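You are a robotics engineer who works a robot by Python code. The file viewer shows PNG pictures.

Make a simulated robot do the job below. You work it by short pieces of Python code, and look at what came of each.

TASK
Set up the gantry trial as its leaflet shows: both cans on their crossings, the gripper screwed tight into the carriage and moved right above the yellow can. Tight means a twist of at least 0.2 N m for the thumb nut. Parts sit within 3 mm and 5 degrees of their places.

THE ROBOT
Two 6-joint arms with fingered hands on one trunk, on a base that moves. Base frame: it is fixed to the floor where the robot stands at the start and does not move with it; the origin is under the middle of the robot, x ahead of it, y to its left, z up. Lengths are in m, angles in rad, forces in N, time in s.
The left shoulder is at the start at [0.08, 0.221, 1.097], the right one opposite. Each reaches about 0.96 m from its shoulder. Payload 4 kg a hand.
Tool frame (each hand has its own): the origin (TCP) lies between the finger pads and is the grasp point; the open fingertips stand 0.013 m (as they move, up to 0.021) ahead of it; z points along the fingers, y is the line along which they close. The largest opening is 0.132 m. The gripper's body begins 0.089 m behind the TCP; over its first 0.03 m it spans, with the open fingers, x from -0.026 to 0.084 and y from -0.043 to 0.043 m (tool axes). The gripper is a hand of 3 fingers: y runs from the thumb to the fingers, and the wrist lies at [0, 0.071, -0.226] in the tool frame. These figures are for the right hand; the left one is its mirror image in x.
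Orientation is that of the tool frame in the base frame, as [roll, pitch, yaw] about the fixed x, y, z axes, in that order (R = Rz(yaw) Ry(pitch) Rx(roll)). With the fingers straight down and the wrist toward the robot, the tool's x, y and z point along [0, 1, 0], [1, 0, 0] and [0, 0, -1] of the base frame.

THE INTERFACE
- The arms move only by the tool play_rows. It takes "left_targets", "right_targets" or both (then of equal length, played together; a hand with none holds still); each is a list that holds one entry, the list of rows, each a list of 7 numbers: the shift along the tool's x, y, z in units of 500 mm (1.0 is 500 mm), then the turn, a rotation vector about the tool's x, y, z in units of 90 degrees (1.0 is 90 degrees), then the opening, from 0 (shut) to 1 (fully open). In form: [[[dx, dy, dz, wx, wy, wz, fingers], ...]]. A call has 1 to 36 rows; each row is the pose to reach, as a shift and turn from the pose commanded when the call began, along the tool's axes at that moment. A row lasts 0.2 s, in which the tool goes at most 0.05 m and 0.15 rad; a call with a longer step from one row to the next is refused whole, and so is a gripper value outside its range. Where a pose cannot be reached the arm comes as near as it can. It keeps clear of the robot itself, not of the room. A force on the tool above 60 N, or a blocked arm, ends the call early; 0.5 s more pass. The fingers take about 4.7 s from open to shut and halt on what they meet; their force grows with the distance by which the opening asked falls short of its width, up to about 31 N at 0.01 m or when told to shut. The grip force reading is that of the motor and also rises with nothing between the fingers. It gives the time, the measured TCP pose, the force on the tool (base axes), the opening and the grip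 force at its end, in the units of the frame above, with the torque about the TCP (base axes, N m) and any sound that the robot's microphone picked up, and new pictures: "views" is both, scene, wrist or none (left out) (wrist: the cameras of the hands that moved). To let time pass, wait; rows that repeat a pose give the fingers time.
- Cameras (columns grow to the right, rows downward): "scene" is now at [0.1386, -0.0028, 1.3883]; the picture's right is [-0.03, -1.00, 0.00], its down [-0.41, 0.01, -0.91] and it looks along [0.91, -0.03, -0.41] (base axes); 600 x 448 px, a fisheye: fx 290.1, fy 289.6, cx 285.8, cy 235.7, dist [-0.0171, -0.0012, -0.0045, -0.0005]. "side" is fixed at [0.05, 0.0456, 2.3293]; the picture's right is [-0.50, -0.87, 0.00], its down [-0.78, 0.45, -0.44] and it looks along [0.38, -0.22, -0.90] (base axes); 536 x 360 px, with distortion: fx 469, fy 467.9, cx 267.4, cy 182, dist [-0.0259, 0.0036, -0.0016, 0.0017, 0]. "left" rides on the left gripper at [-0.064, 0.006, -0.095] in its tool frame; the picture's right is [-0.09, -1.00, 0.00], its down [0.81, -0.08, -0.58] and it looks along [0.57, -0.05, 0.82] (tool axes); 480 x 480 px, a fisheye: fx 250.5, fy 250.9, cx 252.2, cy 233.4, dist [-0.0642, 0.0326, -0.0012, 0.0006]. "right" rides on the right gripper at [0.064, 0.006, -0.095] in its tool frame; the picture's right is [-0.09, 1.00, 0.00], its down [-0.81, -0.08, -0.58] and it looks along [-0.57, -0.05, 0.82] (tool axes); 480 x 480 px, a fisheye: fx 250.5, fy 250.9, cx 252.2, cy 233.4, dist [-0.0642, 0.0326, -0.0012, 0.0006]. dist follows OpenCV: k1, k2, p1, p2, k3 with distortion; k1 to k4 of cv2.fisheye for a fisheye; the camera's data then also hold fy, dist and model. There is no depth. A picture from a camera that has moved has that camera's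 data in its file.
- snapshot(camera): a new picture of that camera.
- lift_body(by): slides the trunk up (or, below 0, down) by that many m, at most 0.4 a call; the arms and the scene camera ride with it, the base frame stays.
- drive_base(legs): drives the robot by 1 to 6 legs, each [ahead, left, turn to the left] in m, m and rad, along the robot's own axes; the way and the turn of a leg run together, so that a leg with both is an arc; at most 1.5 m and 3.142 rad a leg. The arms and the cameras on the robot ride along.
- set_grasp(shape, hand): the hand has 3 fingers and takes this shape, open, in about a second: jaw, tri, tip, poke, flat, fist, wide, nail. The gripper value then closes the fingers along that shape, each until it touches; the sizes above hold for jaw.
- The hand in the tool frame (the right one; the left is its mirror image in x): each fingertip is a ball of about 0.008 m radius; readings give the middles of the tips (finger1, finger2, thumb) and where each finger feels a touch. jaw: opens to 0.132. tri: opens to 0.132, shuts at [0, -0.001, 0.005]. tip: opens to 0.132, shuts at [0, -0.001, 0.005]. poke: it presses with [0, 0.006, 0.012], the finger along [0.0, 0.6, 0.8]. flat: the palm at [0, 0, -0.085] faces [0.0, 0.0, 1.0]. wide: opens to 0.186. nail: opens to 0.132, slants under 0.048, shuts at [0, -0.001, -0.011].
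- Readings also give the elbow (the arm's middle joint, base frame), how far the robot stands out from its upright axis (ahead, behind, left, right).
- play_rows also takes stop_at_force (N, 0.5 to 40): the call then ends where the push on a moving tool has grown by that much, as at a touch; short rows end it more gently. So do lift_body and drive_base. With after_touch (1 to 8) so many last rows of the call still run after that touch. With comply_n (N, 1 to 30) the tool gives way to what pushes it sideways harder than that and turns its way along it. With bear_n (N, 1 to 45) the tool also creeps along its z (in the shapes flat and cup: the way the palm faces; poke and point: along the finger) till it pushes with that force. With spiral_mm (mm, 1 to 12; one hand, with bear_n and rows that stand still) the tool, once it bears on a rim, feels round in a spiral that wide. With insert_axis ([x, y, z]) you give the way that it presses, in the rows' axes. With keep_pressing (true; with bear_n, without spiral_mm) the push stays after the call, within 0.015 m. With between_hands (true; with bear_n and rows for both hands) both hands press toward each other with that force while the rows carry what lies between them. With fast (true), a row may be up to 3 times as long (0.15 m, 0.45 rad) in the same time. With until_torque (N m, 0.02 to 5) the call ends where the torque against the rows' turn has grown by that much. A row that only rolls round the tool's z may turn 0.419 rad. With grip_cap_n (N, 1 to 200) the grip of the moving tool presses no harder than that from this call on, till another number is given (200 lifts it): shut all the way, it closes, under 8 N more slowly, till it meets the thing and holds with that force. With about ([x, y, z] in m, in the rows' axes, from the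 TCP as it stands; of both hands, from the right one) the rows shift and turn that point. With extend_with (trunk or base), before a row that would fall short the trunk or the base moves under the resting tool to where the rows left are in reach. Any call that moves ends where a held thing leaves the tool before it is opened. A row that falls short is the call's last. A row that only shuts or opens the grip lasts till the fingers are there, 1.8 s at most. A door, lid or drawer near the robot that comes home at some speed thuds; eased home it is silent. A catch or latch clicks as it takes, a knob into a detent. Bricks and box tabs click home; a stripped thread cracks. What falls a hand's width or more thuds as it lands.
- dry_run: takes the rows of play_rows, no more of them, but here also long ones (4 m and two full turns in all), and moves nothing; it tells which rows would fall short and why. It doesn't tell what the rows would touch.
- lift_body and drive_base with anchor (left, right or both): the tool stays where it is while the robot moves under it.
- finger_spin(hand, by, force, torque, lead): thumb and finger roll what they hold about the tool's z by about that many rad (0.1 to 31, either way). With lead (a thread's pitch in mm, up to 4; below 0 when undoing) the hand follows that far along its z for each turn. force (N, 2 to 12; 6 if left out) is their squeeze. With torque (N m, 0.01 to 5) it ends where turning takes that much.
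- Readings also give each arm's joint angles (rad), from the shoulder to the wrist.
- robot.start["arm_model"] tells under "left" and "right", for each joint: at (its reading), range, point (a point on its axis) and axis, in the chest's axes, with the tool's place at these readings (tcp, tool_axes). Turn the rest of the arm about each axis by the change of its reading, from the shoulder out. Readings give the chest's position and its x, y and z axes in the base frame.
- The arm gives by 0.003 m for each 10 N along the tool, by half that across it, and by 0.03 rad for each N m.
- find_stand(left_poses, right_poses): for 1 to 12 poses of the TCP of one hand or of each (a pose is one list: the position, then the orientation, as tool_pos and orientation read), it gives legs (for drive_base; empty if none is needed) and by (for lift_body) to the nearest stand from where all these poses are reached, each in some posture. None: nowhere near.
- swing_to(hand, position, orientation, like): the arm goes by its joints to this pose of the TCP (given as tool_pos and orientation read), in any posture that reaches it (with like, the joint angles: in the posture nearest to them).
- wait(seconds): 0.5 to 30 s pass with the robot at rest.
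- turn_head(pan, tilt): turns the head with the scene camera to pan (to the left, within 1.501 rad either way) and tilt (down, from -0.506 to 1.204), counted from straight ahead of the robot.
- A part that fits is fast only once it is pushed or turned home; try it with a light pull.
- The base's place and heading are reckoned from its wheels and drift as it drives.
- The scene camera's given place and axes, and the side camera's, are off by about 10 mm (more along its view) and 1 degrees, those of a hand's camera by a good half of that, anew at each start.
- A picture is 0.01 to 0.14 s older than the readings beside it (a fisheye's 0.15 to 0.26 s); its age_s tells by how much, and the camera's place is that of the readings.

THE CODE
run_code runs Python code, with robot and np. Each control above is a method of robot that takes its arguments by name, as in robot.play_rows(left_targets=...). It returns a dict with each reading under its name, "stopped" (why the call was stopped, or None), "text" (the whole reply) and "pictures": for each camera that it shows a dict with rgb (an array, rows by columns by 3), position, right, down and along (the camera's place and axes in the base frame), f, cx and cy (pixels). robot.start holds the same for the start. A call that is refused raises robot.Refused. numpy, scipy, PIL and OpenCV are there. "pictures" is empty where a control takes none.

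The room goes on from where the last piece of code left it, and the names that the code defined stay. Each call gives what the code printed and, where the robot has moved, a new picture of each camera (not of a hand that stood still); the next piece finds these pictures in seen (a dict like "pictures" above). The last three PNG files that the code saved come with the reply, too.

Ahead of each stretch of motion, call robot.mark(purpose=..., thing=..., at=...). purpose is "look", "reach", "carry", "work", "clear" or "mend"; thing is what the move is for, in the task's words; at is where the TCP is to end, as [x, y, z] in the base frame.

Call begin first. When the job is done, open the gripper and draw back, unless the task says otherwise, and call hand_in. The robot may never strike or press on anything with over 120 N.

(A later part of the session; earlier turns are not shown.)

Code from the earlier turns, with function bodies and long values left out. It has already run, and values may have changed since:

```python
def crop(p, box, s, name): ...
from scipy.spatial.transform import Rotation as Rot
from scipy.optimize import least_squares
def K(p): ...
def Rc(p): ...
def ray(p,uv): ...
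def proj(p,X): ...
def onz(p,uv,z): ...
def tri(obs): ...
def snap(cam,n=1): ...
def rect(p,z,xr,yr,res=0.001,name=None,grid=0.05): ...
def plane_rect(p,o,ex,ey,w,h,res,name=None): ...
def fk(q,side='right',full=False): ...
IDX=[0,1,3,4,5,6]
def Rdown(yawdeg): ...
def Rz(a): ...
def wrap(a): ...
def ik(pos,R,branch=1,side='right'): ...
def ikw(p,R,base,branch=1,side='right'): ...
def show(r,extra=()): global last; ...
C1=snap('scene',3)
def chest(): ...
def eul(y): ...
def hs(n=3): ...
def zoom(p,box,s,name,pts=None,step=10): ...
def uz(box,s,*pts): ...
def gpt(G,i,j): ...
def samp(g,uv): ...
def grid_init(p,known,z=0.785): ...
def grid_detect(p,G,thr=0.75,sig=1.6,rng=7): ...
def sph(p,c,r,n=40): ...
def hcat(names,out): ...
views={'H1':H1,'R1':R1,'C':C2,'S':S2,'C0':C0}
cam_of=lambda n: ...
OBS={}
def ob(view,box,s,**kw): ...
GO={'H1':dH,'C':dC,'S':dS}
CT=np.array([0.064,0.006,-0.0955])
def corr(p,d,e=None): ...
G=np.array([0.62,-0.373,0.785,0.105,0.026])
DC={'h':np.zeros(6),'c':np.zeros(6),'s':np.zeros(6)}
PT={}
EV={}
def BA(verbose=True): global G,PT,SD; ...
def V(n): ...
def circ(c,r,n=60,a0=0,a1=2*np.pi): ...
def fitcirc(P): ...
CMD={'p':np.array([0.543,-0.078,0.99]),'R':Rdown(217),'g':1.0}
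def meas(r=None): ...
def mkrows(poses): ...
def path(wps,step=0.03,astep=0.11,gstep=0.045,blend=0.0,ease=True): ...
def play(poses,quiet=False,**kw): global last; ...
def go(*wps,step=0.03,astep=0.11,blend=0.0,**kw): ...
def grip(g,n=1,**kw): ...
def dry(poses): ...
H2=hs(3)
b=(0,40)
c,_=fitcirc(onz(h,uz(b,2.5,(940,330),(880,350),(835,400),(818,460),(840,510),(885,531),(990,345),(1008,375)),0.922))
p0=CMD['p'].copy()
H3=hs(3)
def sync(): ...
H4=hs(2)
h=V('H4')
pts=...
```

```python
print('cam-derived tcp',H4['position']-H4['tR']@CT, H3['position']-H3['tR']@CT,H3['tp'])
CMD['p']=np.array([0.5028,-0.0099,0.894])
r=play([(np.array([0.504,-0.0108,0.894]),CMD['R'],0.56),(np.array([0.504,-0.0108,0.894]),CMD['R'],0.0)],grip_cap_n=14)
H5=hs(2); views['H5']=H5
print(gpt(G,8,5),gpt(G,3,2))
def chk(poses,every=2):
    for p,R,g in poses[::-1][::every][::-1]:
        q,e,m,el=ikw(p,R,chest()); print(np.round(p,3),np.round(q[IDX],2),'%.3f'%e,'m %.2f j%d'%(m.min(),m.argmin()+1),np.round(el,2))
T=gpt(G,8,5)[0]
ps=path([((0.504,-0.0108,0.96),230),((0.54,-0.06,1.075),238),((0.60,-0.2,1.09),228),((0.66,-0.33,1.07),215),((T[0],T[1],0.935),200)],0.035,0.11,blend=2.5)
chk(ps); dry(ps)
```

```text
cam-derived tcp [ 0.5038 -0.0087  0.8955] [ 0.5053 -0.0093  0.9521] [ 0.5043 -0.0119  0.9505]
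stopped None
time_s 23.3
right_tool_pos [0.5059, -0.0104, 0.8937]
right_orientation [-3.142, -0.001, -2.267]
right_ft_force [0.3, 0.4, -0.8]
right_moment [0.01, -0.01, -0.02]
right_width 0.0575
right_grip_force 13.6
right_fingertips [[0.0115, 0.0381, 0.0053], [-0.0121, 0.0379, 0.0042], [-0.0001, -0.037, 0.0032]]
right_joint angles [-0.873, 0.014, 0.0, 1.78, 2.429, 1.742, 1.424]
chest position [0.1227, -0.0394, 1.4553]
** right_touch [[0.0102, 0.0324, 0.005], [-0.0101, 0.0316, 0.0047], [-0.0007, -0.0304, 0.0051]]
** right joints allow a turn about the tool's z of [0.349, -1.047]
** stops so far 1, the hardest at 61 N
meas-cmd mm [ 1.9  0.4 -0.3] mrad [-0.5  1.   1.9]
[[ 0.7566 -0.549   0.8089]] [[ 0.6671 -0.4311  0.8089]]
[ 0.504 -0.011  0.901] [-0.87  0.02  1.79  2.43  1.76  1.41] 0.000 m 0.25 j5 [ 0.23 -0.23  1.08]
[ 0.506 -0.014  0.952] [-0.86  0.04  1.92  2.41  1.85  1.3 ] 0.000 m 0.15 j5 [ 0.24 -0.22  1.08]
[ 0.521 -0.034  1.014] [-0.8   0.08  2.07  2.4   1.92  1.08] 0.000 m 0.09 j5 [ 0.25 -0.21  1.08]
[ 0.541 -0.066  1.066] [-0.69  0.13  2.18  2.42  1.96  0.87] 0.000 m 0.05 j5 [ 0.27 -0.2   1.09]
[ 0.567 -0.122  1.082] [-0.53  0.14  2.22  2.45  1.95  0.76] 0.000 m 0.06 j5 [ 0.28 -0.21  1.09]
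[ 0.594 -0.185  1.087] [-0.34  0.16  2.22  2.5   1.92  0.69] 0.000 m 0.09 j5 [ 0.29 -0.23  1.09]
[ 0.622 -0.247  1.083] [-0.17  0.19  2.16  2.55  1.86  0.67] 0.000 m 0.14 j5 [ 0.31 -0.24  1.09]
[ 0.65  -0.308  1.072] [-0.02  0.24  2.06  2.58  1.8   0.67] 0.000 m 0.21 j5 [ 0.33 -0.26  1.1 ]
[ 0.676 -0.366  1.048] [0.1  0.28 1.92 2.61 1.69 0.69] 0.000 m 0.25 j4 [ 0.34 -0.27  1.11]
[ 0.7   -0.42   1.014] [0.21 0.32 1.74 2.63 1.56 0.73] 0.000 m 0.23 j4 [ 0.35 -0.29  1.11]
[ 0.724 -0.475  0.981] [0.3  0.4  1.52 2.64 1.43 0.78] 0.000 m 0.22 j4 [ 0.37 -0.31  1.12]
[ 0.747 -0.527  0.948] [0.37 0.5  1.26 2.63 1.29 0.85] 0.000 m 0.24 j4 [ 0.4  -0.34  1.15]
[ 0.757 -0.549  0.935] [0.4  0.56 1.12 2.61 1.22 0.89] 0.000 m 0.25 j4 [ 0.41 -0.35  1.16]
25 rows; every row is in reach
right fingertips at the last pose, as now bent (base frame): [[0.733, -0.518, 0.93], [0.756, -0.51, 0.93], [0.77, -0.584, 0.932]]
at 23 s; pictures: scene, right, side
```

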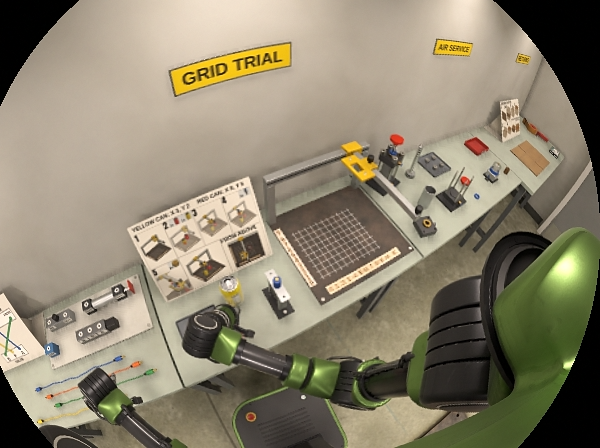

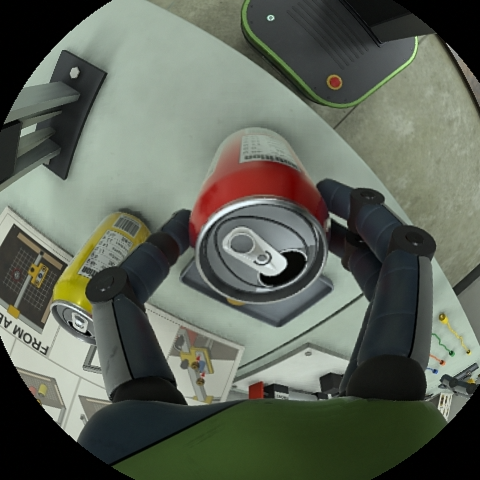

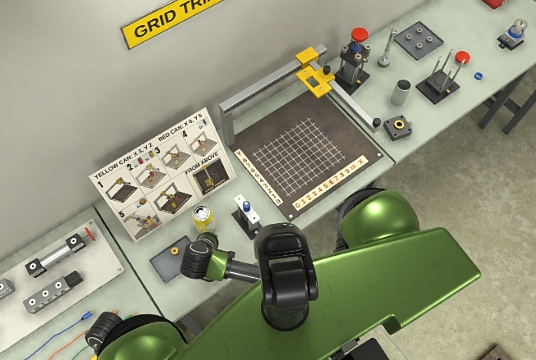

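```python
def Rt(y,t): return Rdown(y)@Rot.from_euler('y',-np.radians(t)).as_matrix()
def gc(P):
    P=np.array(P,float).reshape(-1,3); d=P-G[:3]; a=G[3]
    return np.c_[d[:,0]*np.sin(a)-d[:,1]*np.cos(a),d[:,0]*np.cos(a)+d[:,1]*np.sin(a),P[:,2]]
def gw(X,Y,z):
    p=gpt(G,X/G[4],Y/G[4])[0]; p[2]=z; return p
for k in ('cpl0','cpn0','sf0','sn0','bk0','ck0'): print(k,gc(PT[k]))
for k,p,ys in [('red',(0.504,-0.011,0.893),(215,230)),('over',(0.6,-0.2,1.09),(186,200,215)),('T',(T[0],T[1],0.903),(165,175,186,200)),('Tpre',gw(0.19,0.07,0.95),(175,186))]:
    for y in ys:
        q,e,m,el=ikw(p,Rt(y,25),chest())
        print('  %6s %d'%(k,y),np.round(q[IDX],2),'%.3f'%e,'margin %.2f j%d'%(m.min(),m.argmin()+1),'elbow',np.round(el,2))
zoom(C1,(290,0,500,270),4,'a.png',step=20)
```

```text
cpl0 [[0.221  0.2604 1.0494]]
cpn0 [[0.2209 0.1405 1.0504]]
sf0 [[0.2492 0.2448 1.0513]]
sn0 [[0.2493 0.1607 1.0528]]
bk0 [[ 0.3036 -0.0501  1.0655]]
ck0 [[0.3081 0.2039 1.0709]]
     red 215 [-0.94 -0.18  1.92  2.35  1.59  1.99] 0.000 margin 0.42 j5 elbow [ 0.18 -0.29  1.08]
     red 230 [-0.87 -0.24  1.97  2.43  1.35  1.75] 0.000 margin 0.44 j4 elbow [ 0.17 -0.3   1.08]
    over 186 [-0.39  0.03  2.31  2.26  1.97  1.49] 0.000 margin 0.03 j5 elbow [ 0.25 -0.24  1.08]
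    over 200 [-0.32 -0.02  2.37  2.43  1.82  1.33] 0.000 margin 0.19 j5 elbow [ 0.23 -0.25  1.08]
    over 215 [-0.22 -0.05  2.41  2.65  1.68  1.11] 0.000 margin 0.16 j3 elbow [ 0.22 -0.26  1.08]
       T 165 [0.39 0.38 1.25 2.45 1.21 1.72] 0.000 margin 0.41 j4 elbow [ 0.36 -0.33  1.12]
       T 175 [0.42 0.36 1.29 2.54 1.09 1.52] 0.000 margin 0.32 j4 elbow [ 0.35 -0.33  1.12]
       T 186 [0.47 0.35 1.31 2.68 0.98 1.28] 0.000 margin 0.18 j4 elbow [ 0.35 -0.33  1.12]
       T 200 [0.52 0.35 1.3  2.92 0.87 0.93] 0.000 margin -0.06 j4 elbow [ 0.34 -0.34  1.12]
    Tpre 175 [0.46 0.21 1.63 2.61 1.24 1.37] 0.000 margin 0.25 j4 elbow [ 0.31 -0.31  1.1 ]
    Tpre 186 [0.51 0.21 1.64 2.76 1.14 1.15] 0.000 margin 0.10 j4 elbow [ 0.3  -0.32  1.1 ]
at 23 s; pictures: a.png
```

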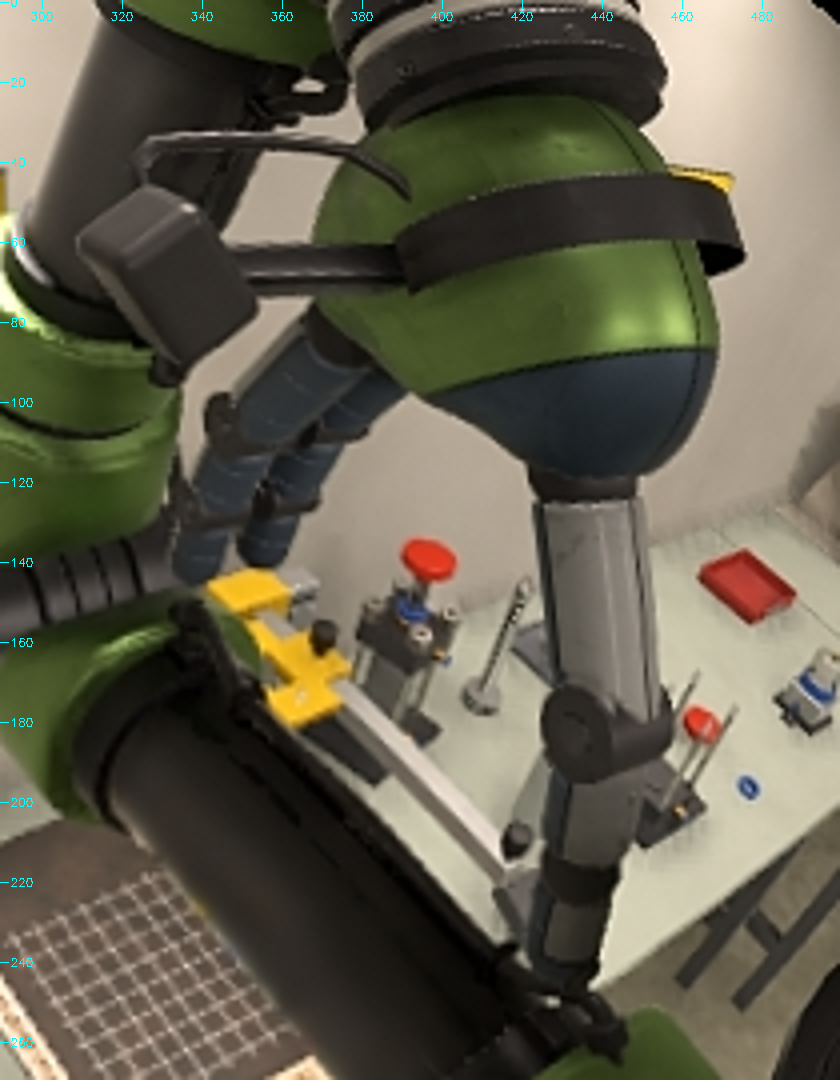

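```python
robot.mark(purpose='mend',thing='red can',at=[0.503,-0.012,0.891])
r=grip(0.6,quiet=True); print(r['right_width'])
Rg=Rt(226,25); pc=np.array([0.5035,-0.0103,0.887])-Rg@np.array([0,0,0.0045])
r=go((pc,Rg,0.6),astep=0.1)
H6=hs(2); views['H6']=H6; h=V('H6')
pts=np.vstack([proj(h,circ((c[0],c[1],0.922),0.027)),proj(h,circ((c[0],c[1],0.905),0.033)),proj(h,circ((c[0],c[1],0.811),0.033)),proj(h,[PT[k] for k in ('nut1','nut2','ghn','ghf','sbolt','hexa')])])
zoom(H6,(0,0,480,400),2.5,'a.png',pts,20)
```

```text
0.0788
stopped None
time_s 26.2
right_tool_pos [0.5022, -0.0117, 0.8918]
right_orientation [3.138, 0.434, -2.34]
right_ft_force [0.2, 0.1, 0.0]
right_moment [-0.01, 0.0, -0.01]
right_width 0.0791
right_grip_force 0.0
right_fingertips [[0.0123, 0.046, 0.0047], [-0.0122, 0.0469, 0.0051], [-0.0003, -0.0485, 0.0037]]
right_joint angles [-0.895, -0.234, 0.0, 1.958, 2.4, 1.417, 1.826]
chest position [0.1231, -0.0396, 1.4567]
** right joints allow a turn about the tool's z of [1.047, -1.222]
** stops so far 1, the hardest at 61 N
meas-cmd mm [ 0.  -0.   0.7] mrad [0.6 4.  0.3]
at 26 s; pictures: scene, right, side, a.png
```

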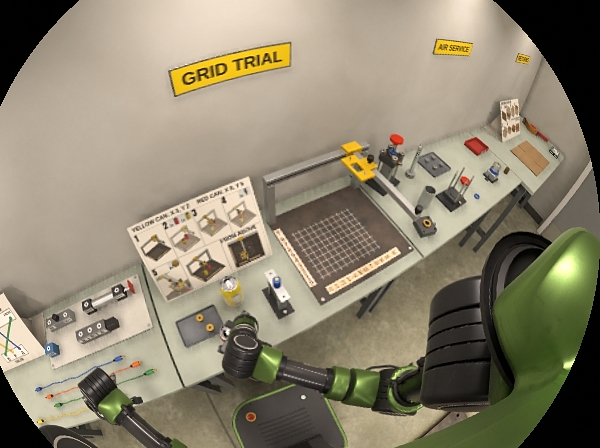

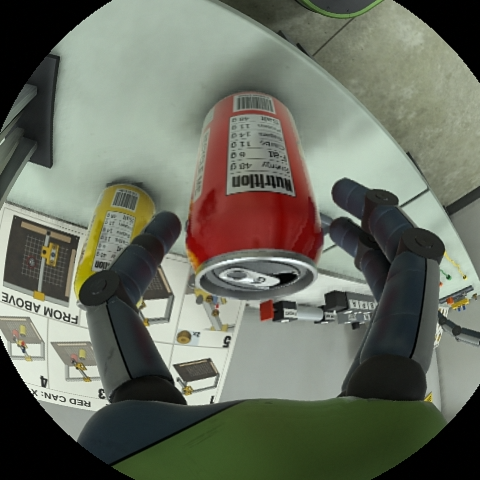

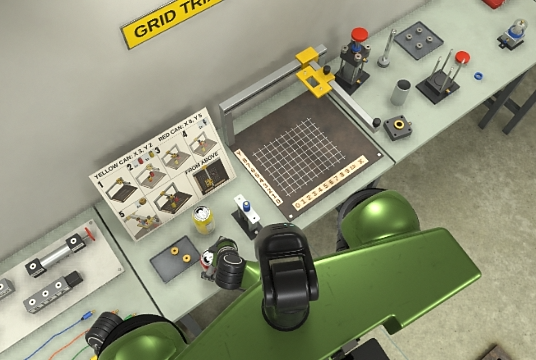

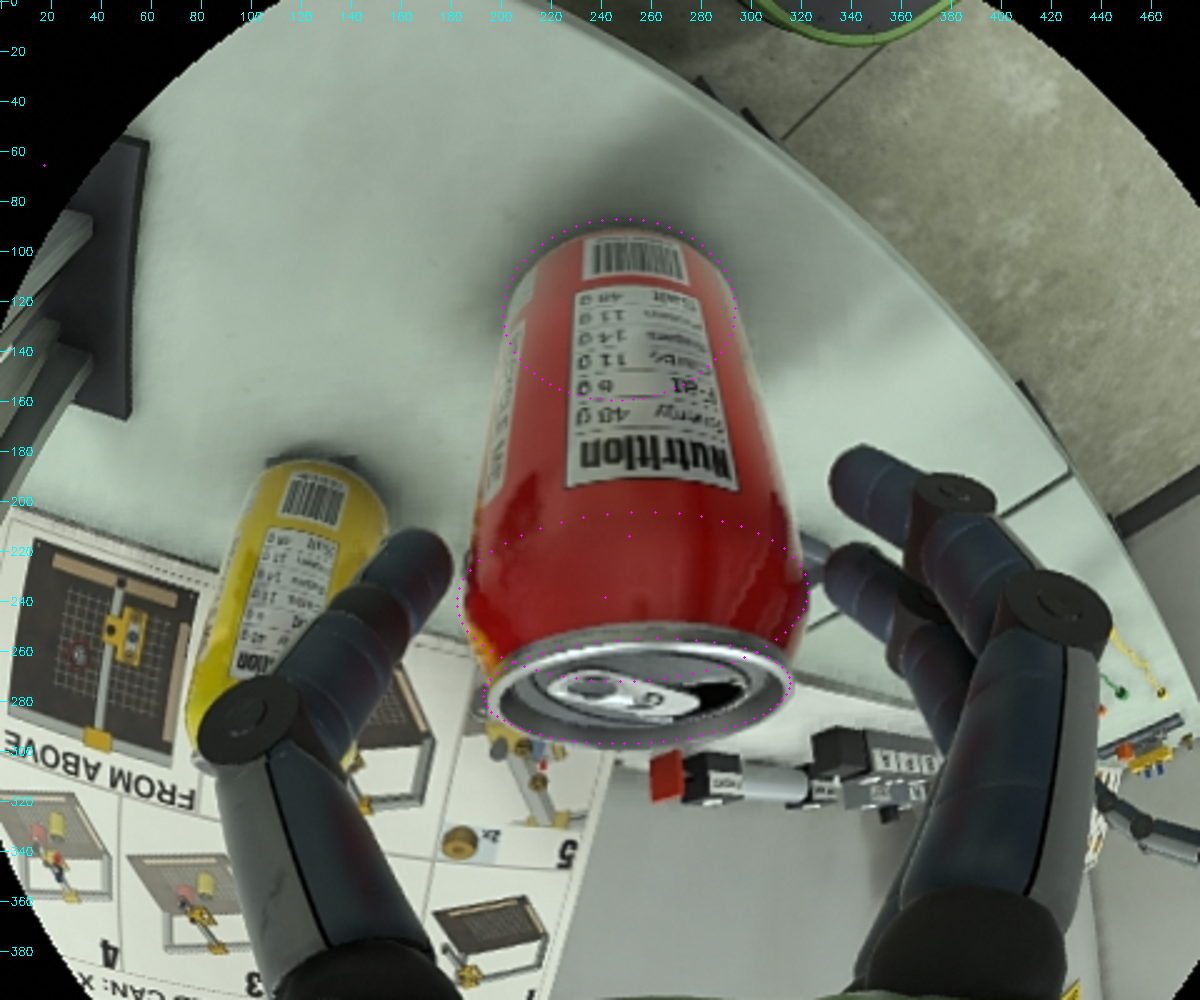

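```python
r=grip(0.0,grip_cap_n=14)
H7=hs(2); views['H7']=H7
ps=path([(pc+[0,0,0.07],Rt(226,25)),((0.54,-0.06,1.075),Rt(222,25)),((0.61,-0.2,1.095),Rt(203,25)),((0.66,-0.34,1.075),Rt(188,25)),(gw(0.16,0.07,0.97),Rt(178,25)),(gw(0.198,0.118,0.925),Rt(178,25))],0.035,0.11,blend=2.5)
chk(ps); d=robot.dry_run(right_targets=[mkrows(ps)])['text']; print(d)
if 0.05<r['right_width']<0.066 and 'every row' in d:
    robot.mark(purpose='carry',thing='red can',at=[float(T[0]),float(T[1]),0.9])
    r=play(ps)
    H8=hs(3); views['H8']=H8
```

```text
stopped None
time_s 27.9
right_tool_pos [0.5022, -0.0116, 0.8918]
right_orientation [3.138, 0.434, -2.34]
right_ft_force [-0.2, -0.7, -0.5]
right_moment [-0.02, -0.02, -0.03]
right_width 0.0569
right_grip_force 14.2
right_fingertips [[0.0121, 0.0372, 0.0054], [-0.0117, 0.0386, 0.0054], [-0.0005, -0.037, 0.004]]
right_joint angles [-0.895, -0.234, 0.0, 1.958, 2.4, 1.417, 1.826]
chest position [0.1231, -0.0395, 1.4567]
** left_mean force [0.25, -0.03, 0.15]
** right_mean force [0.03, 0.02, 0.05]
** right_touch [[0.0107, 0.0325, 0.0061], [-0.0115, 0.0322, 0.0046], [-0.001, -0.0317, 0.004]]
** right joints allow a turn about the tool's z of [1.047, -1.222]
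** stops so far 1, the hardest at 61 N
meas-cmd mm [0.  0.1 0.7] mrad [0.6 4.  0.3]
[ 0.502 -0.012  0.917] [-0.9  -0.23  2.02  2.4   1.47  1.78] 0.000 m 0.46 j4 [ 0.17 -0.3   1.08]
[ 0.509 -0.021  0.979] [-0.86 -0.2   2.18  2.42  1.59  1.64] 0.000 m 0.39 j3 [ 0.18 -0.29  1.08]
[ 0.528 -0.045  1.039] [-0.77 -0.14  2.31  2.43  1.71  1.47] 0.000 m 0.26 j3 [ 0.19 -0.27  1.08]
[ 0.552 -0.084  1.077] [-0.64 -0.08  2.38  2.44  1.78  1.35] 0.000 m 0.18 j3 [ 0.21 -0.26  1.08]
[ 0.582 -0.143  1.087] [-0.46 -0.05  2.39  2.46  1.79  1.31] 0.000 m 0.18 j3 [ 0.22 -0.25  1.08]
[ 0.61  -0.203  1.092] [-0.28 -0.01  2.36  2.48  1.78  1.28] 0.000 m 0.21 j3 [ 0.24 -0.25  1.08]
[ 0.634 -0.266  1.086] [-0.11  0.03  2.3   2.51  1.74  1.27] 0.000 m 0.27 j3 [ 0.25 -0.26  1.08]
[ 0.655 -0.328  1.074] [0.04 0.07 2.21 2.54 1.68 1.27] 0.000 m 0.32 j4 [ 0.26 -0.26  1.09]
[ 0.67  -0.386  1.047] [0.17 0.08 2.09 2.58 1.57 1.28] 0.000 m 0.29 j4 [ 0.27 -0.27  1.09]
[ 0.681 -0.443  1.012] [0.29 0.11 1.95 2.61 1.45 1.3 ] 0.000 m 0.25 j4 [ 0.28 -0.28  1.09]
[ 0.695 -0.498  0.977] [0.39 0.17 1.77 2.62 1.32 1.33] 0.000 m 0.24 j4 [ 0.29 -0.3   1.09]
[ 0.729 -0.534  0.941] [0.43 0.27 1.53 2.61 1.18 1.38] 0.000 m 0.25 j4 [ 0.33 -0.32  1.11]
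[ 0.747 -0.545  0.925] [0.44 0.32 1.4  2.6  1.12 1.42] 0.000 m 0.26 j4 [ 0.34 -0.33  1.11]
every row is in reach
right fingertips at the last pose, as now bent (base frame): [[0.74, -0.508, 0.916], [0.762, -0.508, 0.926], [0.748, -0.582, 0.922]]
stopped None
time_s 34.1
right_tool_pos [0.7488, -0.546, 0.9239]
right_orientation [3.14, 0.442, 3.106]
right_ft_force [-0.2, 0.7, -0.3]
right_moment [-0.04, 0.02, 0.03]
right_width 0.0567
right_grip_force 14.8
right_fingertips [[0.0124, 0.0355, 0.0053], [-0.0113, 0.037, 0.005], [-0.0005, -0.037, 0.004]]
right_joint angles [0.438, 0.319, 0.0, 1.412, 2.602, 1.119, 1.414]
chest position [0.1236, -0.041, 1.4568]
** right_touch [[0.0098, 0.0309, 0.006], [-0.0113, 0.032, 0.0054], [-0.0007, -0.0309, 0.0042]]
** right joints allow a turn about the tool's z of [1.222, -0.524]
** stops so far 1, the hardest at 61 N
meas-cmd mm [ 1.6 -1.1 -1.1] mrad [ 1.2 -5.7 -0. ]
at 34 s; pictures: scene, right, side
```

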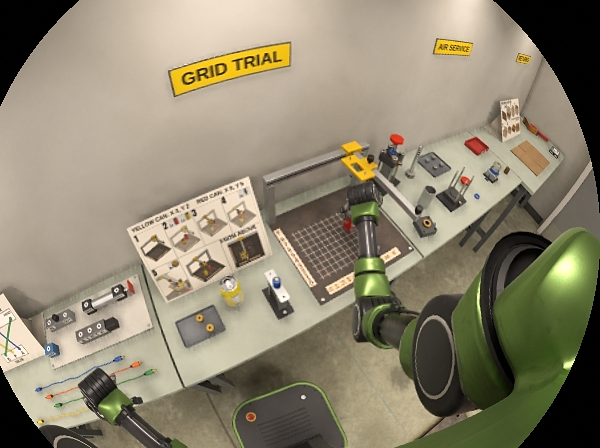

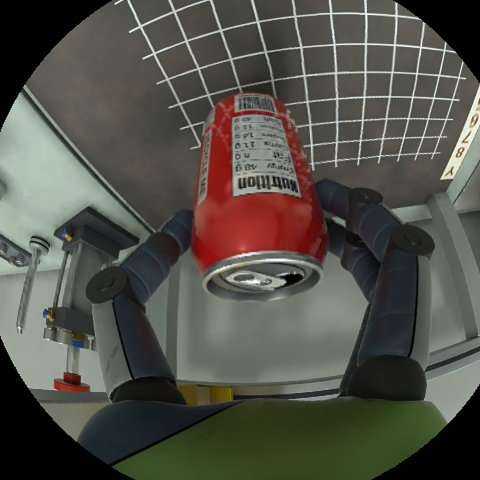

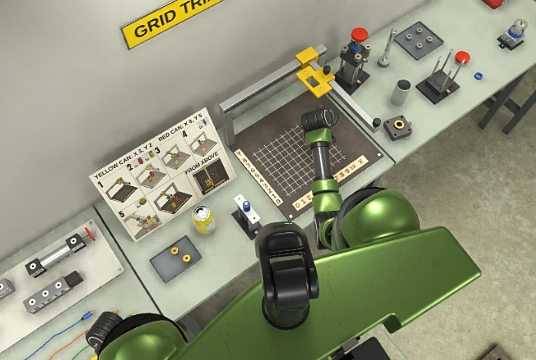

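```python
def blob(p,uv,rad,dark=True,it=3):
    g=p['rgb'].astype(float)[...,:2].mean(2); u,v=uv
    for _ in range(it):
        yy,xx=np.mgrid[int(v)-rad-1:int(v)+rad+3,int(u)-rad-1:int(u)+rad+3]; m=np.hypot(xx-u,yy-v)<=rad
        w=g[yy,xx]*(-1 if dark else 1); hi=w[m].max(); lo=np.median(w[m&(np.hypot(xx-u,yy-v)>rad-1.5)])
        w=np.clip((w-lo)/(hi-lo)-0.3,0,0.4)*m; u,v=(w*xx).sum()/w.sum(),(w*yy).sum()/w.sum()
    return (u,v)
for v,ks in {'H1':['nut1','nut2','sbolt'],'H2':['nut1','nut2','sbolt'],'H3':['nut1','sbolt'],'H4':['sbolt']}.items():
    for k in ks:
        pr=proj(V(v),PT[k])[0]; u=blob(views[v],pr,9 if k=='sbolt' else 5,k!='sbolt'); print(v,k,np.round(np.array(u)-pr,1)); OBS[(v,k)]=u
ob('H2',(0,40),2.5,ghn=(86,250),ghf=(96,557))
d8=grid_detect(V('H8'),G,0.75,1.1); print(len(d8)); GO['H8']=d8
for n in ('H5','H6','H7'): views.pop(n)
for k in [k for k in OBS if k[1] in ('red','yel')]: OBS.pop(k)
BA()
zoom(H8,(100,0,480,320),3,'a.png',d8[:,2:],20)
```

```text
H1 nut1 [-0.1  0.1]
H1 nut2 [-0.2  0.2]
H1 sbolt [-0.3 -0.1]
H2 nut1 [0.4 0.9]
H2 nut2 [0.3 1.9]
H2 sbolt [0.1 1.3]
H3 nut1 [1.1 1.2]
H3 sbolt [0.  1.9]
H4 sbolt [0.8 0.5]
60
H1 {}
H1 grid rms 0.14 ev [ 0.3  0.8 -0.   0.3 -0.2  1.1]
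R1 {}
C {}
C grid rms 0.15 ev [ 0.   0.  -0.   0.2  0.1 -0.1]
S {}
S grid rms 0.07 ev [-0.  0. -0.  0.  0. -0.]
C0 {}
H2 {}
H3 {}
H4 {}
H8 grid rms 0.19 ev [ 0.  -0.1  0.1 -0.2 -1.9 -0.3]
tips [[0.4, 1.7], [0.4, 0.4], [-1.5, 1.0]]
G [ 0.6084 -0.3596  0.8095  0.1091  0.0253] [0.0008 0.0007 0.0014 0.002  0.0001]
hand [-0.0021  0.0016 -0.0093 -0.0007  0.0022 -0.0023] [0.0007 0.0008 0.0012 0.0015 0.0014 0.0017]
bk0 [ 0.5915 -0.6659  1.0656] [3.9 5.6 7.5]
bolt0 [ 0.532  -0.3231  0.8131] [0.9 1.4 2.5]
bolt1 [ 0.5772 -0.7318  0.809 ] [ 4.5  7.4 11.9]
ck0 [ 0.8436 -0.6428  1.071 ] [5.3 4.8 6.6]
cpl0 [ 0.89   -0.5504  1.0497] [5.9 4.4 7.2]
cpn0 [ 0.7711 -0.5632  1.0508] [5.3 4.8 7.7]
ghf [ 0.6309 -0.1822  0.9275] [1.3 1.  1.7]
ghn [ 0.5475 -0.1916  0.9268] [0.9 1.  1.9]
hexa [ 0.5881 -0.1863  0.9695] [1.2 1.  1.9]
nut1 [0.617  0.077  0.8228] [1.2 1.4 2. ]
nut2 [0.5738 0.053  0.8237] [1.  1.4 2.1]
sbolt [ 0.5416 -0.1924  0.8096] [0.9 1.  2.2]
sf0 [ 0.8776 -0.58    1.0516] [5.8 4.5 7.1]
sn0 [ 0.7943 -0.5892  1.0531] [5.3 4.8 7.4]
at 34 s; pictures: a.png
```

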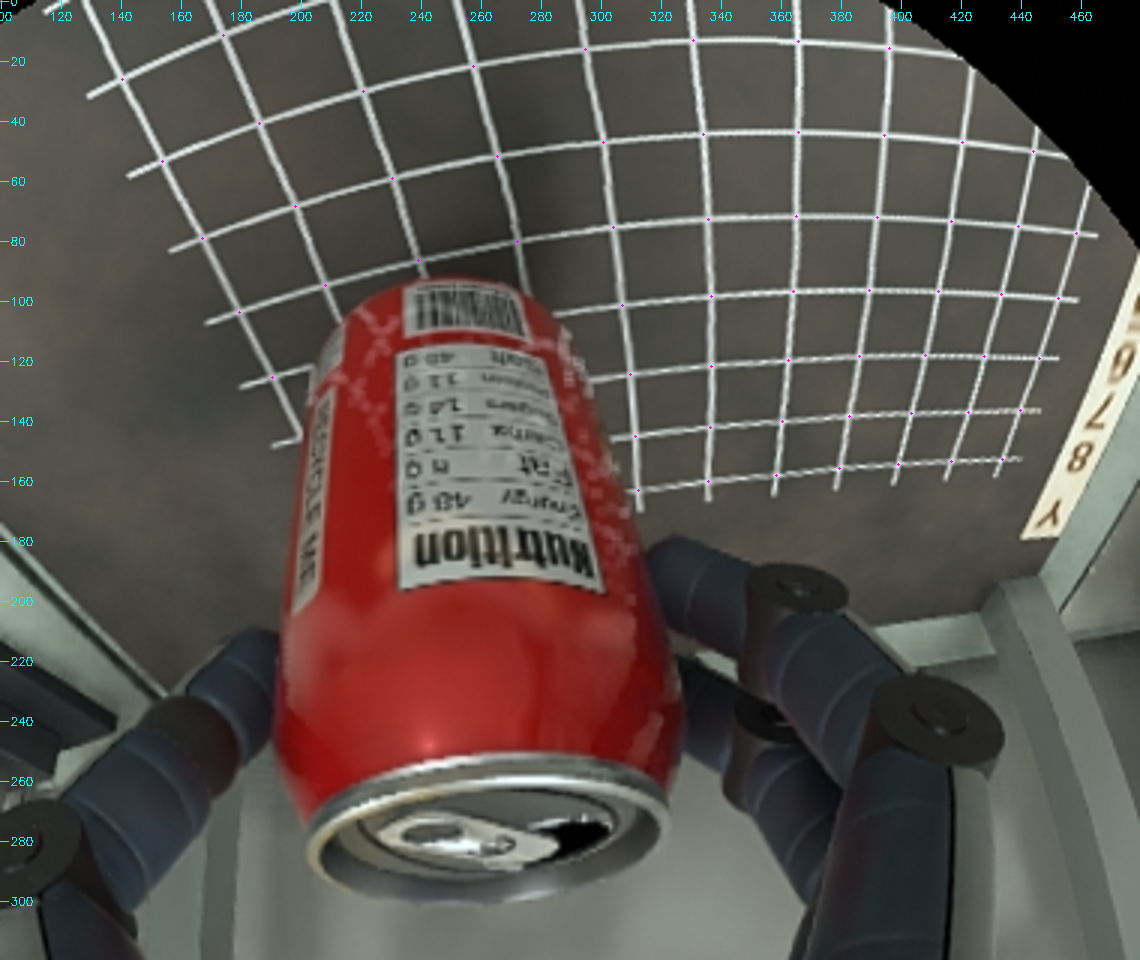

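```python
bx=(175,80,345,315)
zoom(H5,bx,4.5,'a.png'); zoom(H6,bx,4.5,'b.png'); zoom(H8,bx,4.5,'c.png')
```

```text
at 34 s; pictures: a.png, b.png, c.png
```

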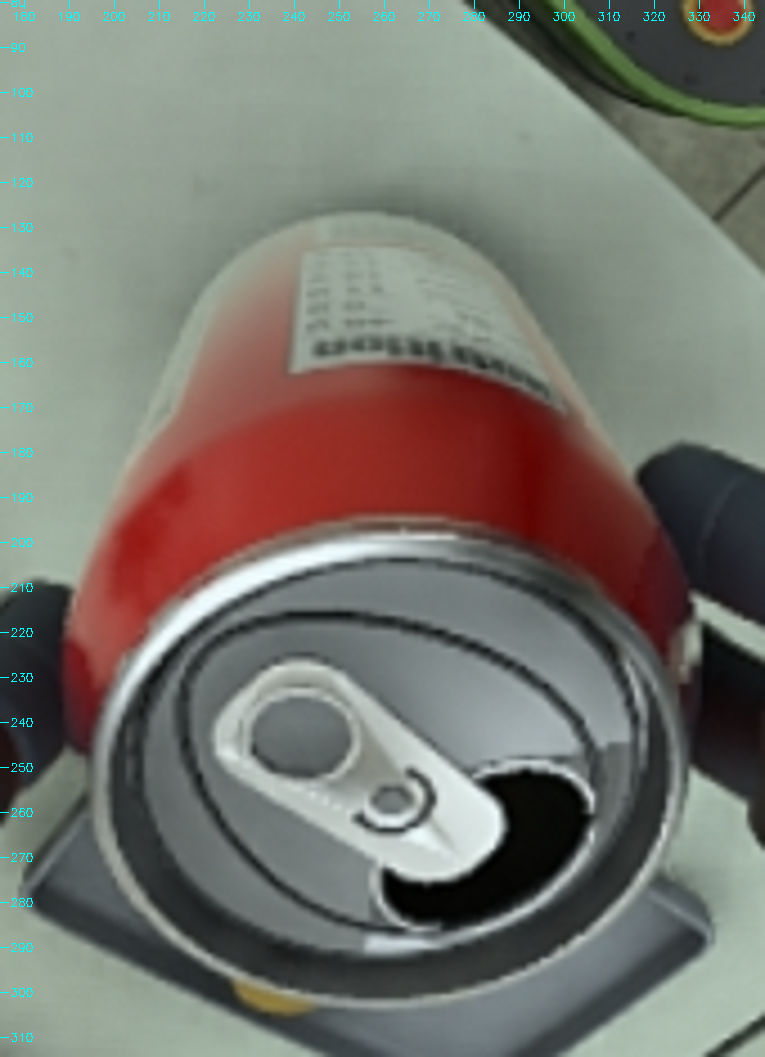

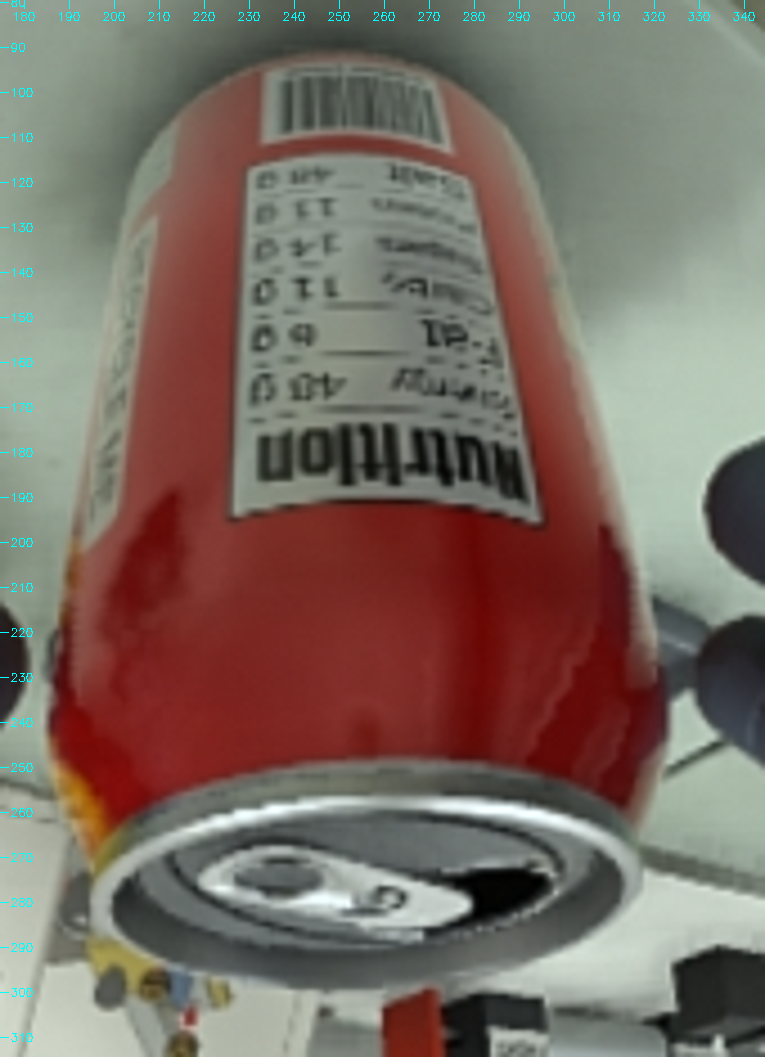

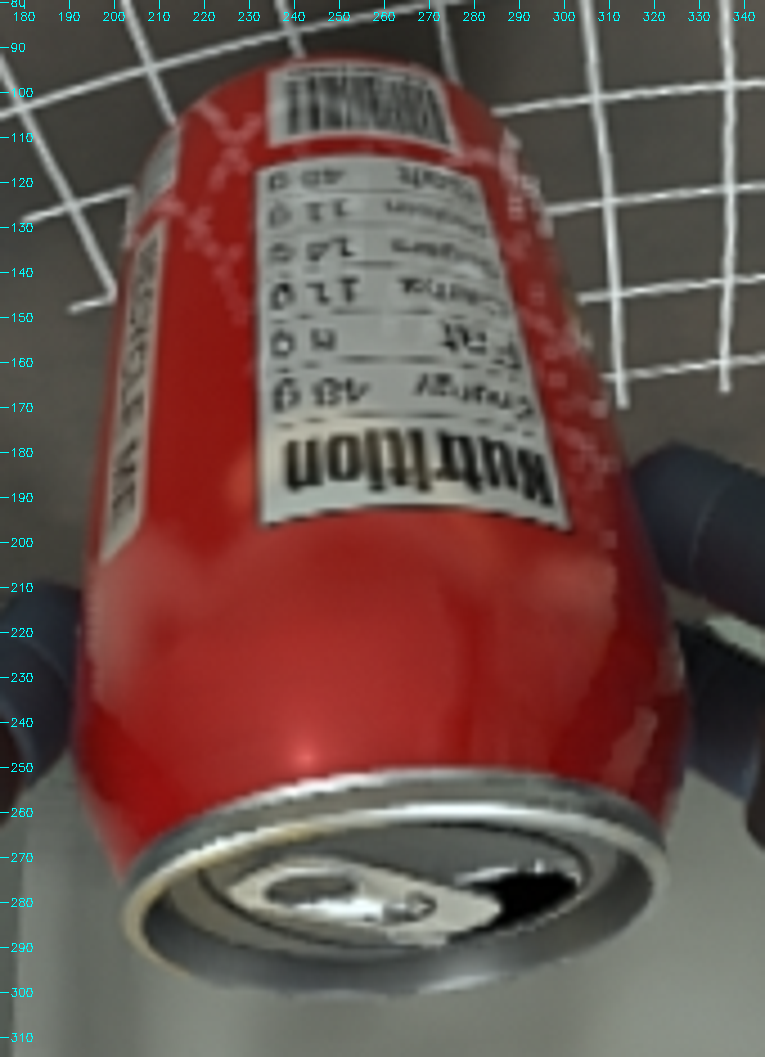

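```python
def HC(p): return corr(p,DC['h'])
def raycirc(p,uv,c,ax,r):
    # pixel distance from uv to a projected circle
    a=np.cross(ax,[1,0,0.]); a/=np.linalg.norm(a); b=np.cross(ax,a); t=np.linspace(0,2*np.pi,181)
    q=proj(p,c+r*(np.outer(np.cos(t),a)+np.outer(np.sin(t),b))); out=[]
    for u in np.array(uv):
        m=(q[1:]+q[:-1])/2; i=np.argmin(np.linalg.norm(m-u,axis=1)); d=q[i+1]-q[i]; d/=np.linalg.norm(d); out.append(d[0]*(u-m[i])[1]-d[1]*(u-m[i])[0])
    return np.array(out)
def raysil(p,uv,c,ax,r):
    d=ray(p,uv); n=np.cross(d,ax); n/=np.linalg.norm(n,axis=1)[:,None]
    return (np.abs(n@(c-p['position']))-r)*p['f']/0.15
rim5=uz(bx,4.5,(400,1011),(89,790),(690,750),(150,918),(630,910),(230,978),(540,978))
rim6=uz(bx,4.5,(370,991),(88,905),(644,872),(200,977),(540,963))
sil6=uz(bx,4.5,(104,300),(76,490),(565,292),(612,450),(640,560))
rim8=uz(bx,4.5,(390,998),(121,918),(669,872),(200,981),(560,964))
sil8=uz(bx,4.5,(117,295),(93,480),(580,305),(605,385),(628,460))
Z=np.array([0,0,1.]); h5,h6=HC(H5),HC(H6)
s=least_squares(lambda x:np.r_[raycirc(h5,rim5,x[:3],Z,x[3]),raycirc(h6,rim6,x[:3],Z,x[3]),raysil(h6,sil6,x[:3],Z,x[4])],[0.504,-0.011,0.922,0.027,0.033]); print(s.x,np.round(s.fun,1))
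c6=s.x[:3]; RR,RB=s.x[3:]
def oncyl(p,uv,c,r):
    out=[]
    for d in ray(p,uv):
        o=(p['position']-c)[:2]; A=d[:2]@d[:2]; B=o@d[:2]; t=(-B-np.sqrt(B*B-A*(o@o-r*r)))/A; out.append(p['position']+t*d)
    return np.array(out)
L=oncyl(h6,uz(bx,4.5,(231,519),(541,522),(248,167),(467,175),(262,145),(455,155),(86,550),(113,520)),c6,RB)-c6
u8=np.array(uz(bx,4.5,(261,526),(571,528),(257,170),(477,176),(269,148),(460,153),(102,561),(134,529)))
h8=V('H8')
def f(x):
    R=Rot.from_rotvec(x[3:]).as_matrix()@Rz(np.radians(-48)); return np.r_[(proj(h8,x[:3]+L@R.T)-u8).ravel(),raycirc(h8,rim8,x[:3],R@Z,RR),raysil(h8,sil8,x[:3],R@Z,RB)]
s=least_squares(f,[0.75,-0.545,0.955,0,0,0]); print(s.x,np.round(s.fun,1))
ax=Rot.from_rotvec(s.x[3:]).as_matrix()@Z; bot=s.x[:3]-0.122*ax
print('axis',ax,'bottom',bot,gc(bot)/[G[4],G[4],1],'target',gpt(G,8,5))
```

```text
[ 0.5022 -0.0113  0.9243  0.0269  0.0319] [ 0.8 -3.   1.8 -2.   1.3 -0.4  1.6 -0.3  2.1 -1.4 -0.4 -0.4  1.9  1.5 -1.9 -0.9 -0.6]
[ 0.7485 -0.5426  0.9566 -0.0274  0.006  -0.0232] [-0.4  0.4 -0.9  0.4 -0.1 -0.3 -0.3  0.5  0.1 -0.4  0.6  1.1  0.  -0.8 -0.5 -0.3  0.5  0.5 -0.9 -0.4 -0.1 -0.5  0.2 -0.3 -0.3 -0.1]
axis [0.0063 0.0274 0.9996] bottom [ 0.7477 -0.5459  0.8346] [[7.9173 4.6707 0.8346]] target [[ 0.7563 -0.5471  0.8095]]
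at 34 s; pictures: none, as the robot has not moved
```

```python
RR=0.0269
s=least_squares(lambda x:np.r_[raycirc(h6,rim6,x[:3],Z,RR),raysil(h6,sil6,x[:3],Z,x[3])],[0.504,-0.011,0.922,0.033]); print(s.x,np.round(s.fun,1))
c6=s.x[:3]; RB=s.x[3]
s=least_squares(lambda x:raycirc(h5,rim5,x[:3],Z,RR),[0.504,-0.011,0.922]); print(s.x,np.round(s.fun,1))
L=oncyl(h6,uz(bx,4.5,(231,519),(541,522),(248,167),(467,175),(262,145),(455,155),(86,550),(113,520)),c6,RB)-c6
s=least_squares(f,[0.75,-0.545,0.955,0,0,0]); print(s.x,np.round(s.fun,1))
ax=Rot.from_rotvec(s.x[3:]).as_matrix()@Z; bot=s.x[:3]-0.122*ax
print('axis',ax,'bottom',bot,gc(bot)/[G[4],G[4],1])
dR=Rot.from_rotvec(np.cross(ax,Z)).as_matrix()
T=gpt(G,8,5)[0]
pT=T-dR@(bot-CMD['p']); RT=dR@CMD['R']; print(pT)
r=go((pT+[0,0,0.005],RT),step=0.01)
H9=hs(3); views['H9']=H9
def reg(n,thr=0.75):
    p=corr(views[n],DC['h']); d=grid_detect(p,G,thr,1.1); GO[n]=d
    s=least_squares(lambda e:np.r_[(proj(corr(views[n],DC['h'],e),gpt(G,d[:,0],d[:,1]))-d[:,2:]).ravel()/0.3,e/np.array([.001]*3+[.003]*3)],np.zeros(6),loss='soft_l1',x_scale=0.001)
    EV[n]=s.x; print(n,len(d),'ev',np.round(s.x*1000,1),'rms %.2f'%(0.3*np.sqrt((s.fun[:-6]**2).mean()))); return V(n)
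h9=reg('H9')
b9=h9['position']+Rc(h9)@Rc(h8).T@(bot-h8['position']); print('bottom now',b9,(b9-T)*1000,Rc(h9)@Rc(h8).T@ax)
pts=np.vstack([proj(h9,circ(T+[0,0,0.127],0.0269)),proj(h9,circ(T+[0,0,0.108],0.0325)),proj(h9,circ(T+[0,0,0.019],0.0325))])
zoom(H9,(150,40,370,320),4,'a.png',pts)
```

```text
[ 0.5026 -0.0122  0.9241  0.032 ] [ 0.1 -0.1  0.1 -0.4  0.3  0.3 -0.1 -0.8  0.2  0.4]
[ 0.5021 -0.0098  0.9237] [ 0.3  0.2  0.1 -0.5 -0.5  0.2  0.3]
[ 0.7479 -0.5428  0.9566 -0.0263  0.0021 -0.0018] [-0.4  0.5 -0.7 -0.3 -0.   0.  -0.1  0.1  0.2 -0.1  0.8  0.7  1.  -0.1  0.1  0.2  0.6 -0.7 -0.8 -0.4  0.1 -1.1 -0.4 -0.3 -0.3 -0.1]
axis [0.0022 0.0263 0.9997] bottom [ 0.7476 -0.546   0.8346] [[7.9212 4.6655 0.8346]]
[ 0.7556 -0.5484  0.8999]
stopped None
time_s 35.3
right_tool_pos [0.7565, -0.548, 0.9061]
right_orientation [3.113, 0.434, 3.097]
right_ft_force [-0.1, -0.7, -1.5]
right_moment [0.02, -0.02, -0.04]
right_width 0.0567
right_grip_force 14.0
right_fingertips [[0.0124, 0.0355, 0.0053], [-0.0124, 0.0355, 0.0049], [-0.0002, -0.0384, 0.0046]]
right_joint angles [0.445, 0.349, 0.0, 1.321, 2.616, 1.077, 1.436]
chest position [0.1237, -0.041, 1.4568]
** right_touch [[0.0098, 0.0303, 0.0059], [-0.0103, 0.0316, 0.0037], [-0.0008, -0.0316, 0.0036]]
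** right joints allow a turn about the tool's z of [1.222, -0.524]
** stops so far 1, the hardest at 61 N
meas-cmd mm [0.9 0.4 1.2] mrad [-0.3  3.4  2.4]
H9 54 ev [-0.6  1.7  2.7 -5.7 -0.5 -1.7] rms 0.19
bottom now [ 0.7539 -0.5456  0.8182] [-2.3367  1.4499  8.6569] [0.0047 0.0029 1.    ]
at 35 s; pictures: scene, right, side, a.png
```

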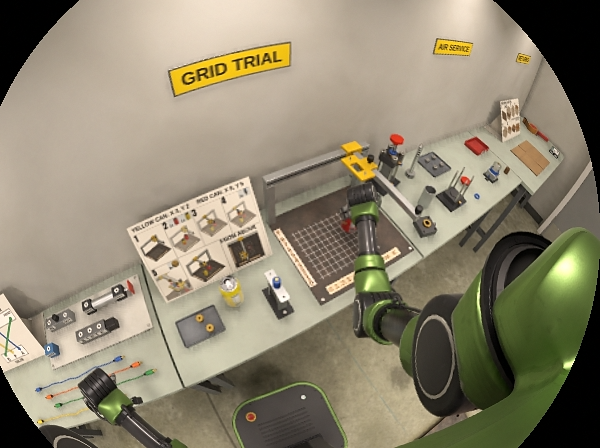

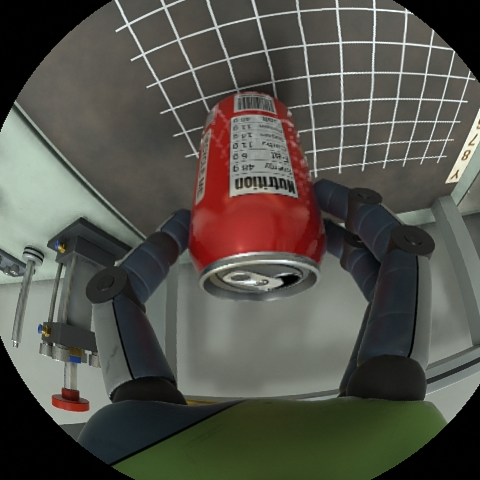

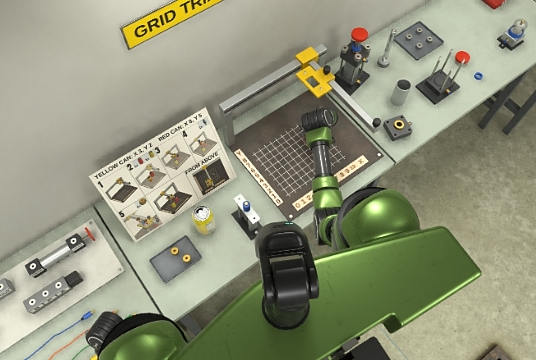

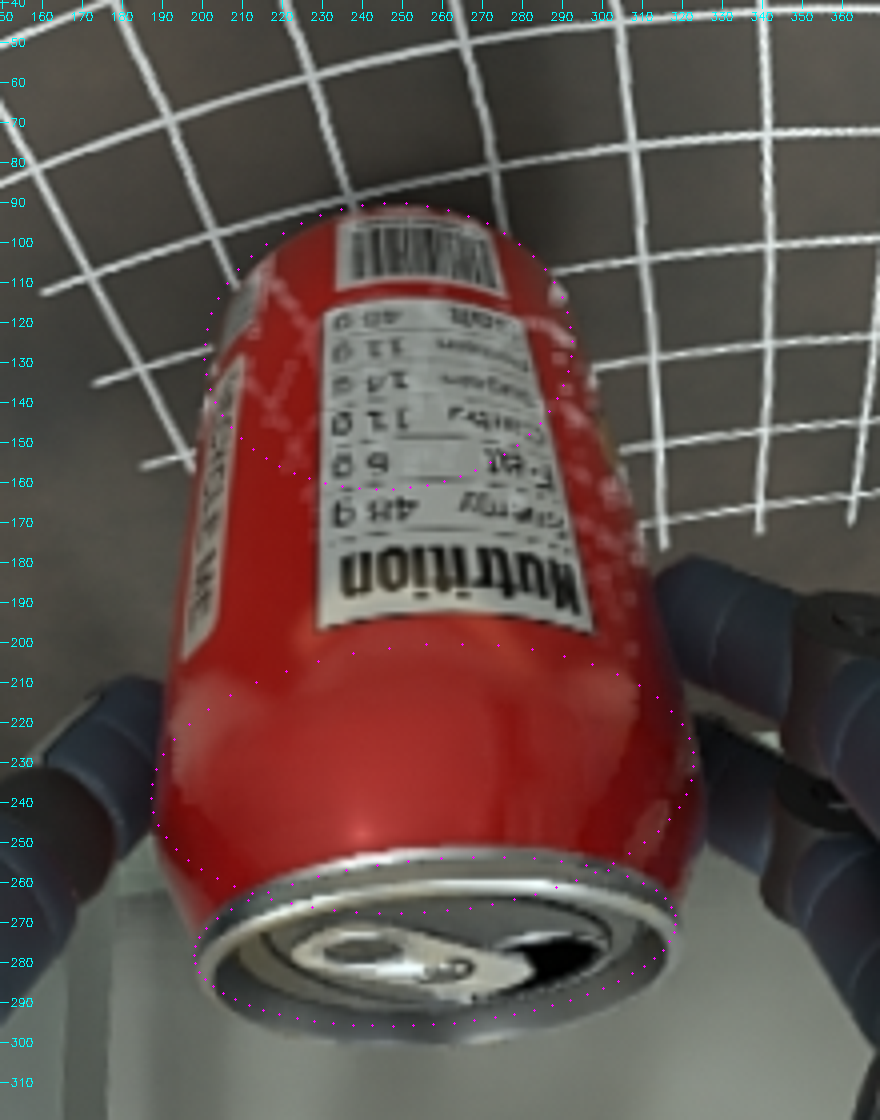

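```python
def canpose(h,u,rim,sil,yaw,x0,Lm=None):
    Lm=L if Lm is None else Lm
    def f(x):
        R=Rot.from_rotvec(x[3:]).as_matrix()@Rz(np.radians(yaw)); r=[(proj(h,x[:3]+Lm@R.T)-np.array(u)).ravel(),raycirc(h,rim,x[:3],R@Z,RR)]
        if len(sil): r.append(raysil(h,sil,x[:3],R@Z,RB))
        return np.concatenate(r)
    s=least_squares(f,np.r_[x0,0,0,0]); ax=Rot.from_rotvec(s.x[3:]).as_matrix()@Z
    print('res',np.round(s.fun,1)); return s.x[:3],ax,s.x[:3]-0.122*ax
b=(150,40)
top,ax,bot=canpose(h9,uz(b,4,(318,629),(594,633),(323,311),(519,318),(335,290),(505,297),(181,662),(209,633)),uz(b,4,(430,1045),(198,972),(679,938),(280,1031),(590,1016)),[],-48,T+[0,0,0.128])
print((top-T)*1000,ax,(bot-T)*1000)
```

```text
res [-0.   1.2 -0.3  0.1 -0.2 -0.2 -0.3 -0.3 -0.2  0.1  0.4  0.4  0.9 -0.7  0.  -0.   0.4 -1.  -0.8 -0.8  0.1]
[ -1.2234   0.2746 130.4656] [ 0.0156 -0.0055  0.9999] [-3.128   0.9457  8.4823]
at 35 s; pictures: none, as the robot has not moved
```

```python
p=CMD['p']+[0.0023,-0.0009,0]
r=go((p+[0,0,-0.003],None),(p+[0,0,-0.013],None),step=0.0015,stop_at_force=2.5)
H10=hs(3); views['H10']=H10; h10=reg('H10')
pts=np.vstack([proj(h10,circ(T+[0,0,0.122],RR)),proj(h10,circ(T+[0,0,0.103],RB)),proj(h10,circ(T+[0,0,0.012],RB))])
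zoom(H10,(150,40,370,320),4,'a.png',pts)
```

```text
stopped stopped in row 9 (right hand): the force on the tool changed by as much as was asked; the commanded pose now lies on the row's line, as far along as the tool got
time_s 37.6
right_tool_pos [0.758, -0.5502, 0.8992]
right_orientation [3.113, 0.438, 3.096]
right_ft_force [-0.5, 0.4, 0.8]
right_moment [0.01, 0.0, 0.0]
right_width 0.0567
right_grip_force 14.3
right_fingertips [[0.0124, 0.0355, 0.0053], [-0.0124, 0.0355, 0.0049], [-0.0002, -0.0384, 0.0046]]
right_joint angles [0.447, 0.358, 0.0, 1.292, 2.611, 1.056, 1.449]
chest position [0.1236, -0.0409, 1.4568]
** right_touch [[0.0099, 0.0311, 0.0056], [-0.0108, 0.0313, 0.0043], [-0.0005, -0.0317, 0.0041]]
** right joints allow a turn about the tool's z of [1.222, -0.524]
** stops so far 1, the hardest at 61 N
** stopped in row 9 (right hand) the force on the tool changed by as much as was asked; the commanded pose now lies on the row's line, as far along as the tool got
meas-cmd mm [0. 0. 0.] mrad [-0.5 -0.6  1.4]
H10 52 ev [-0.3  1.4 -0.  -0.9 -3.3 -2. ] rms 0.19
at 38 s; pictures: scene, right, side, a.png
```

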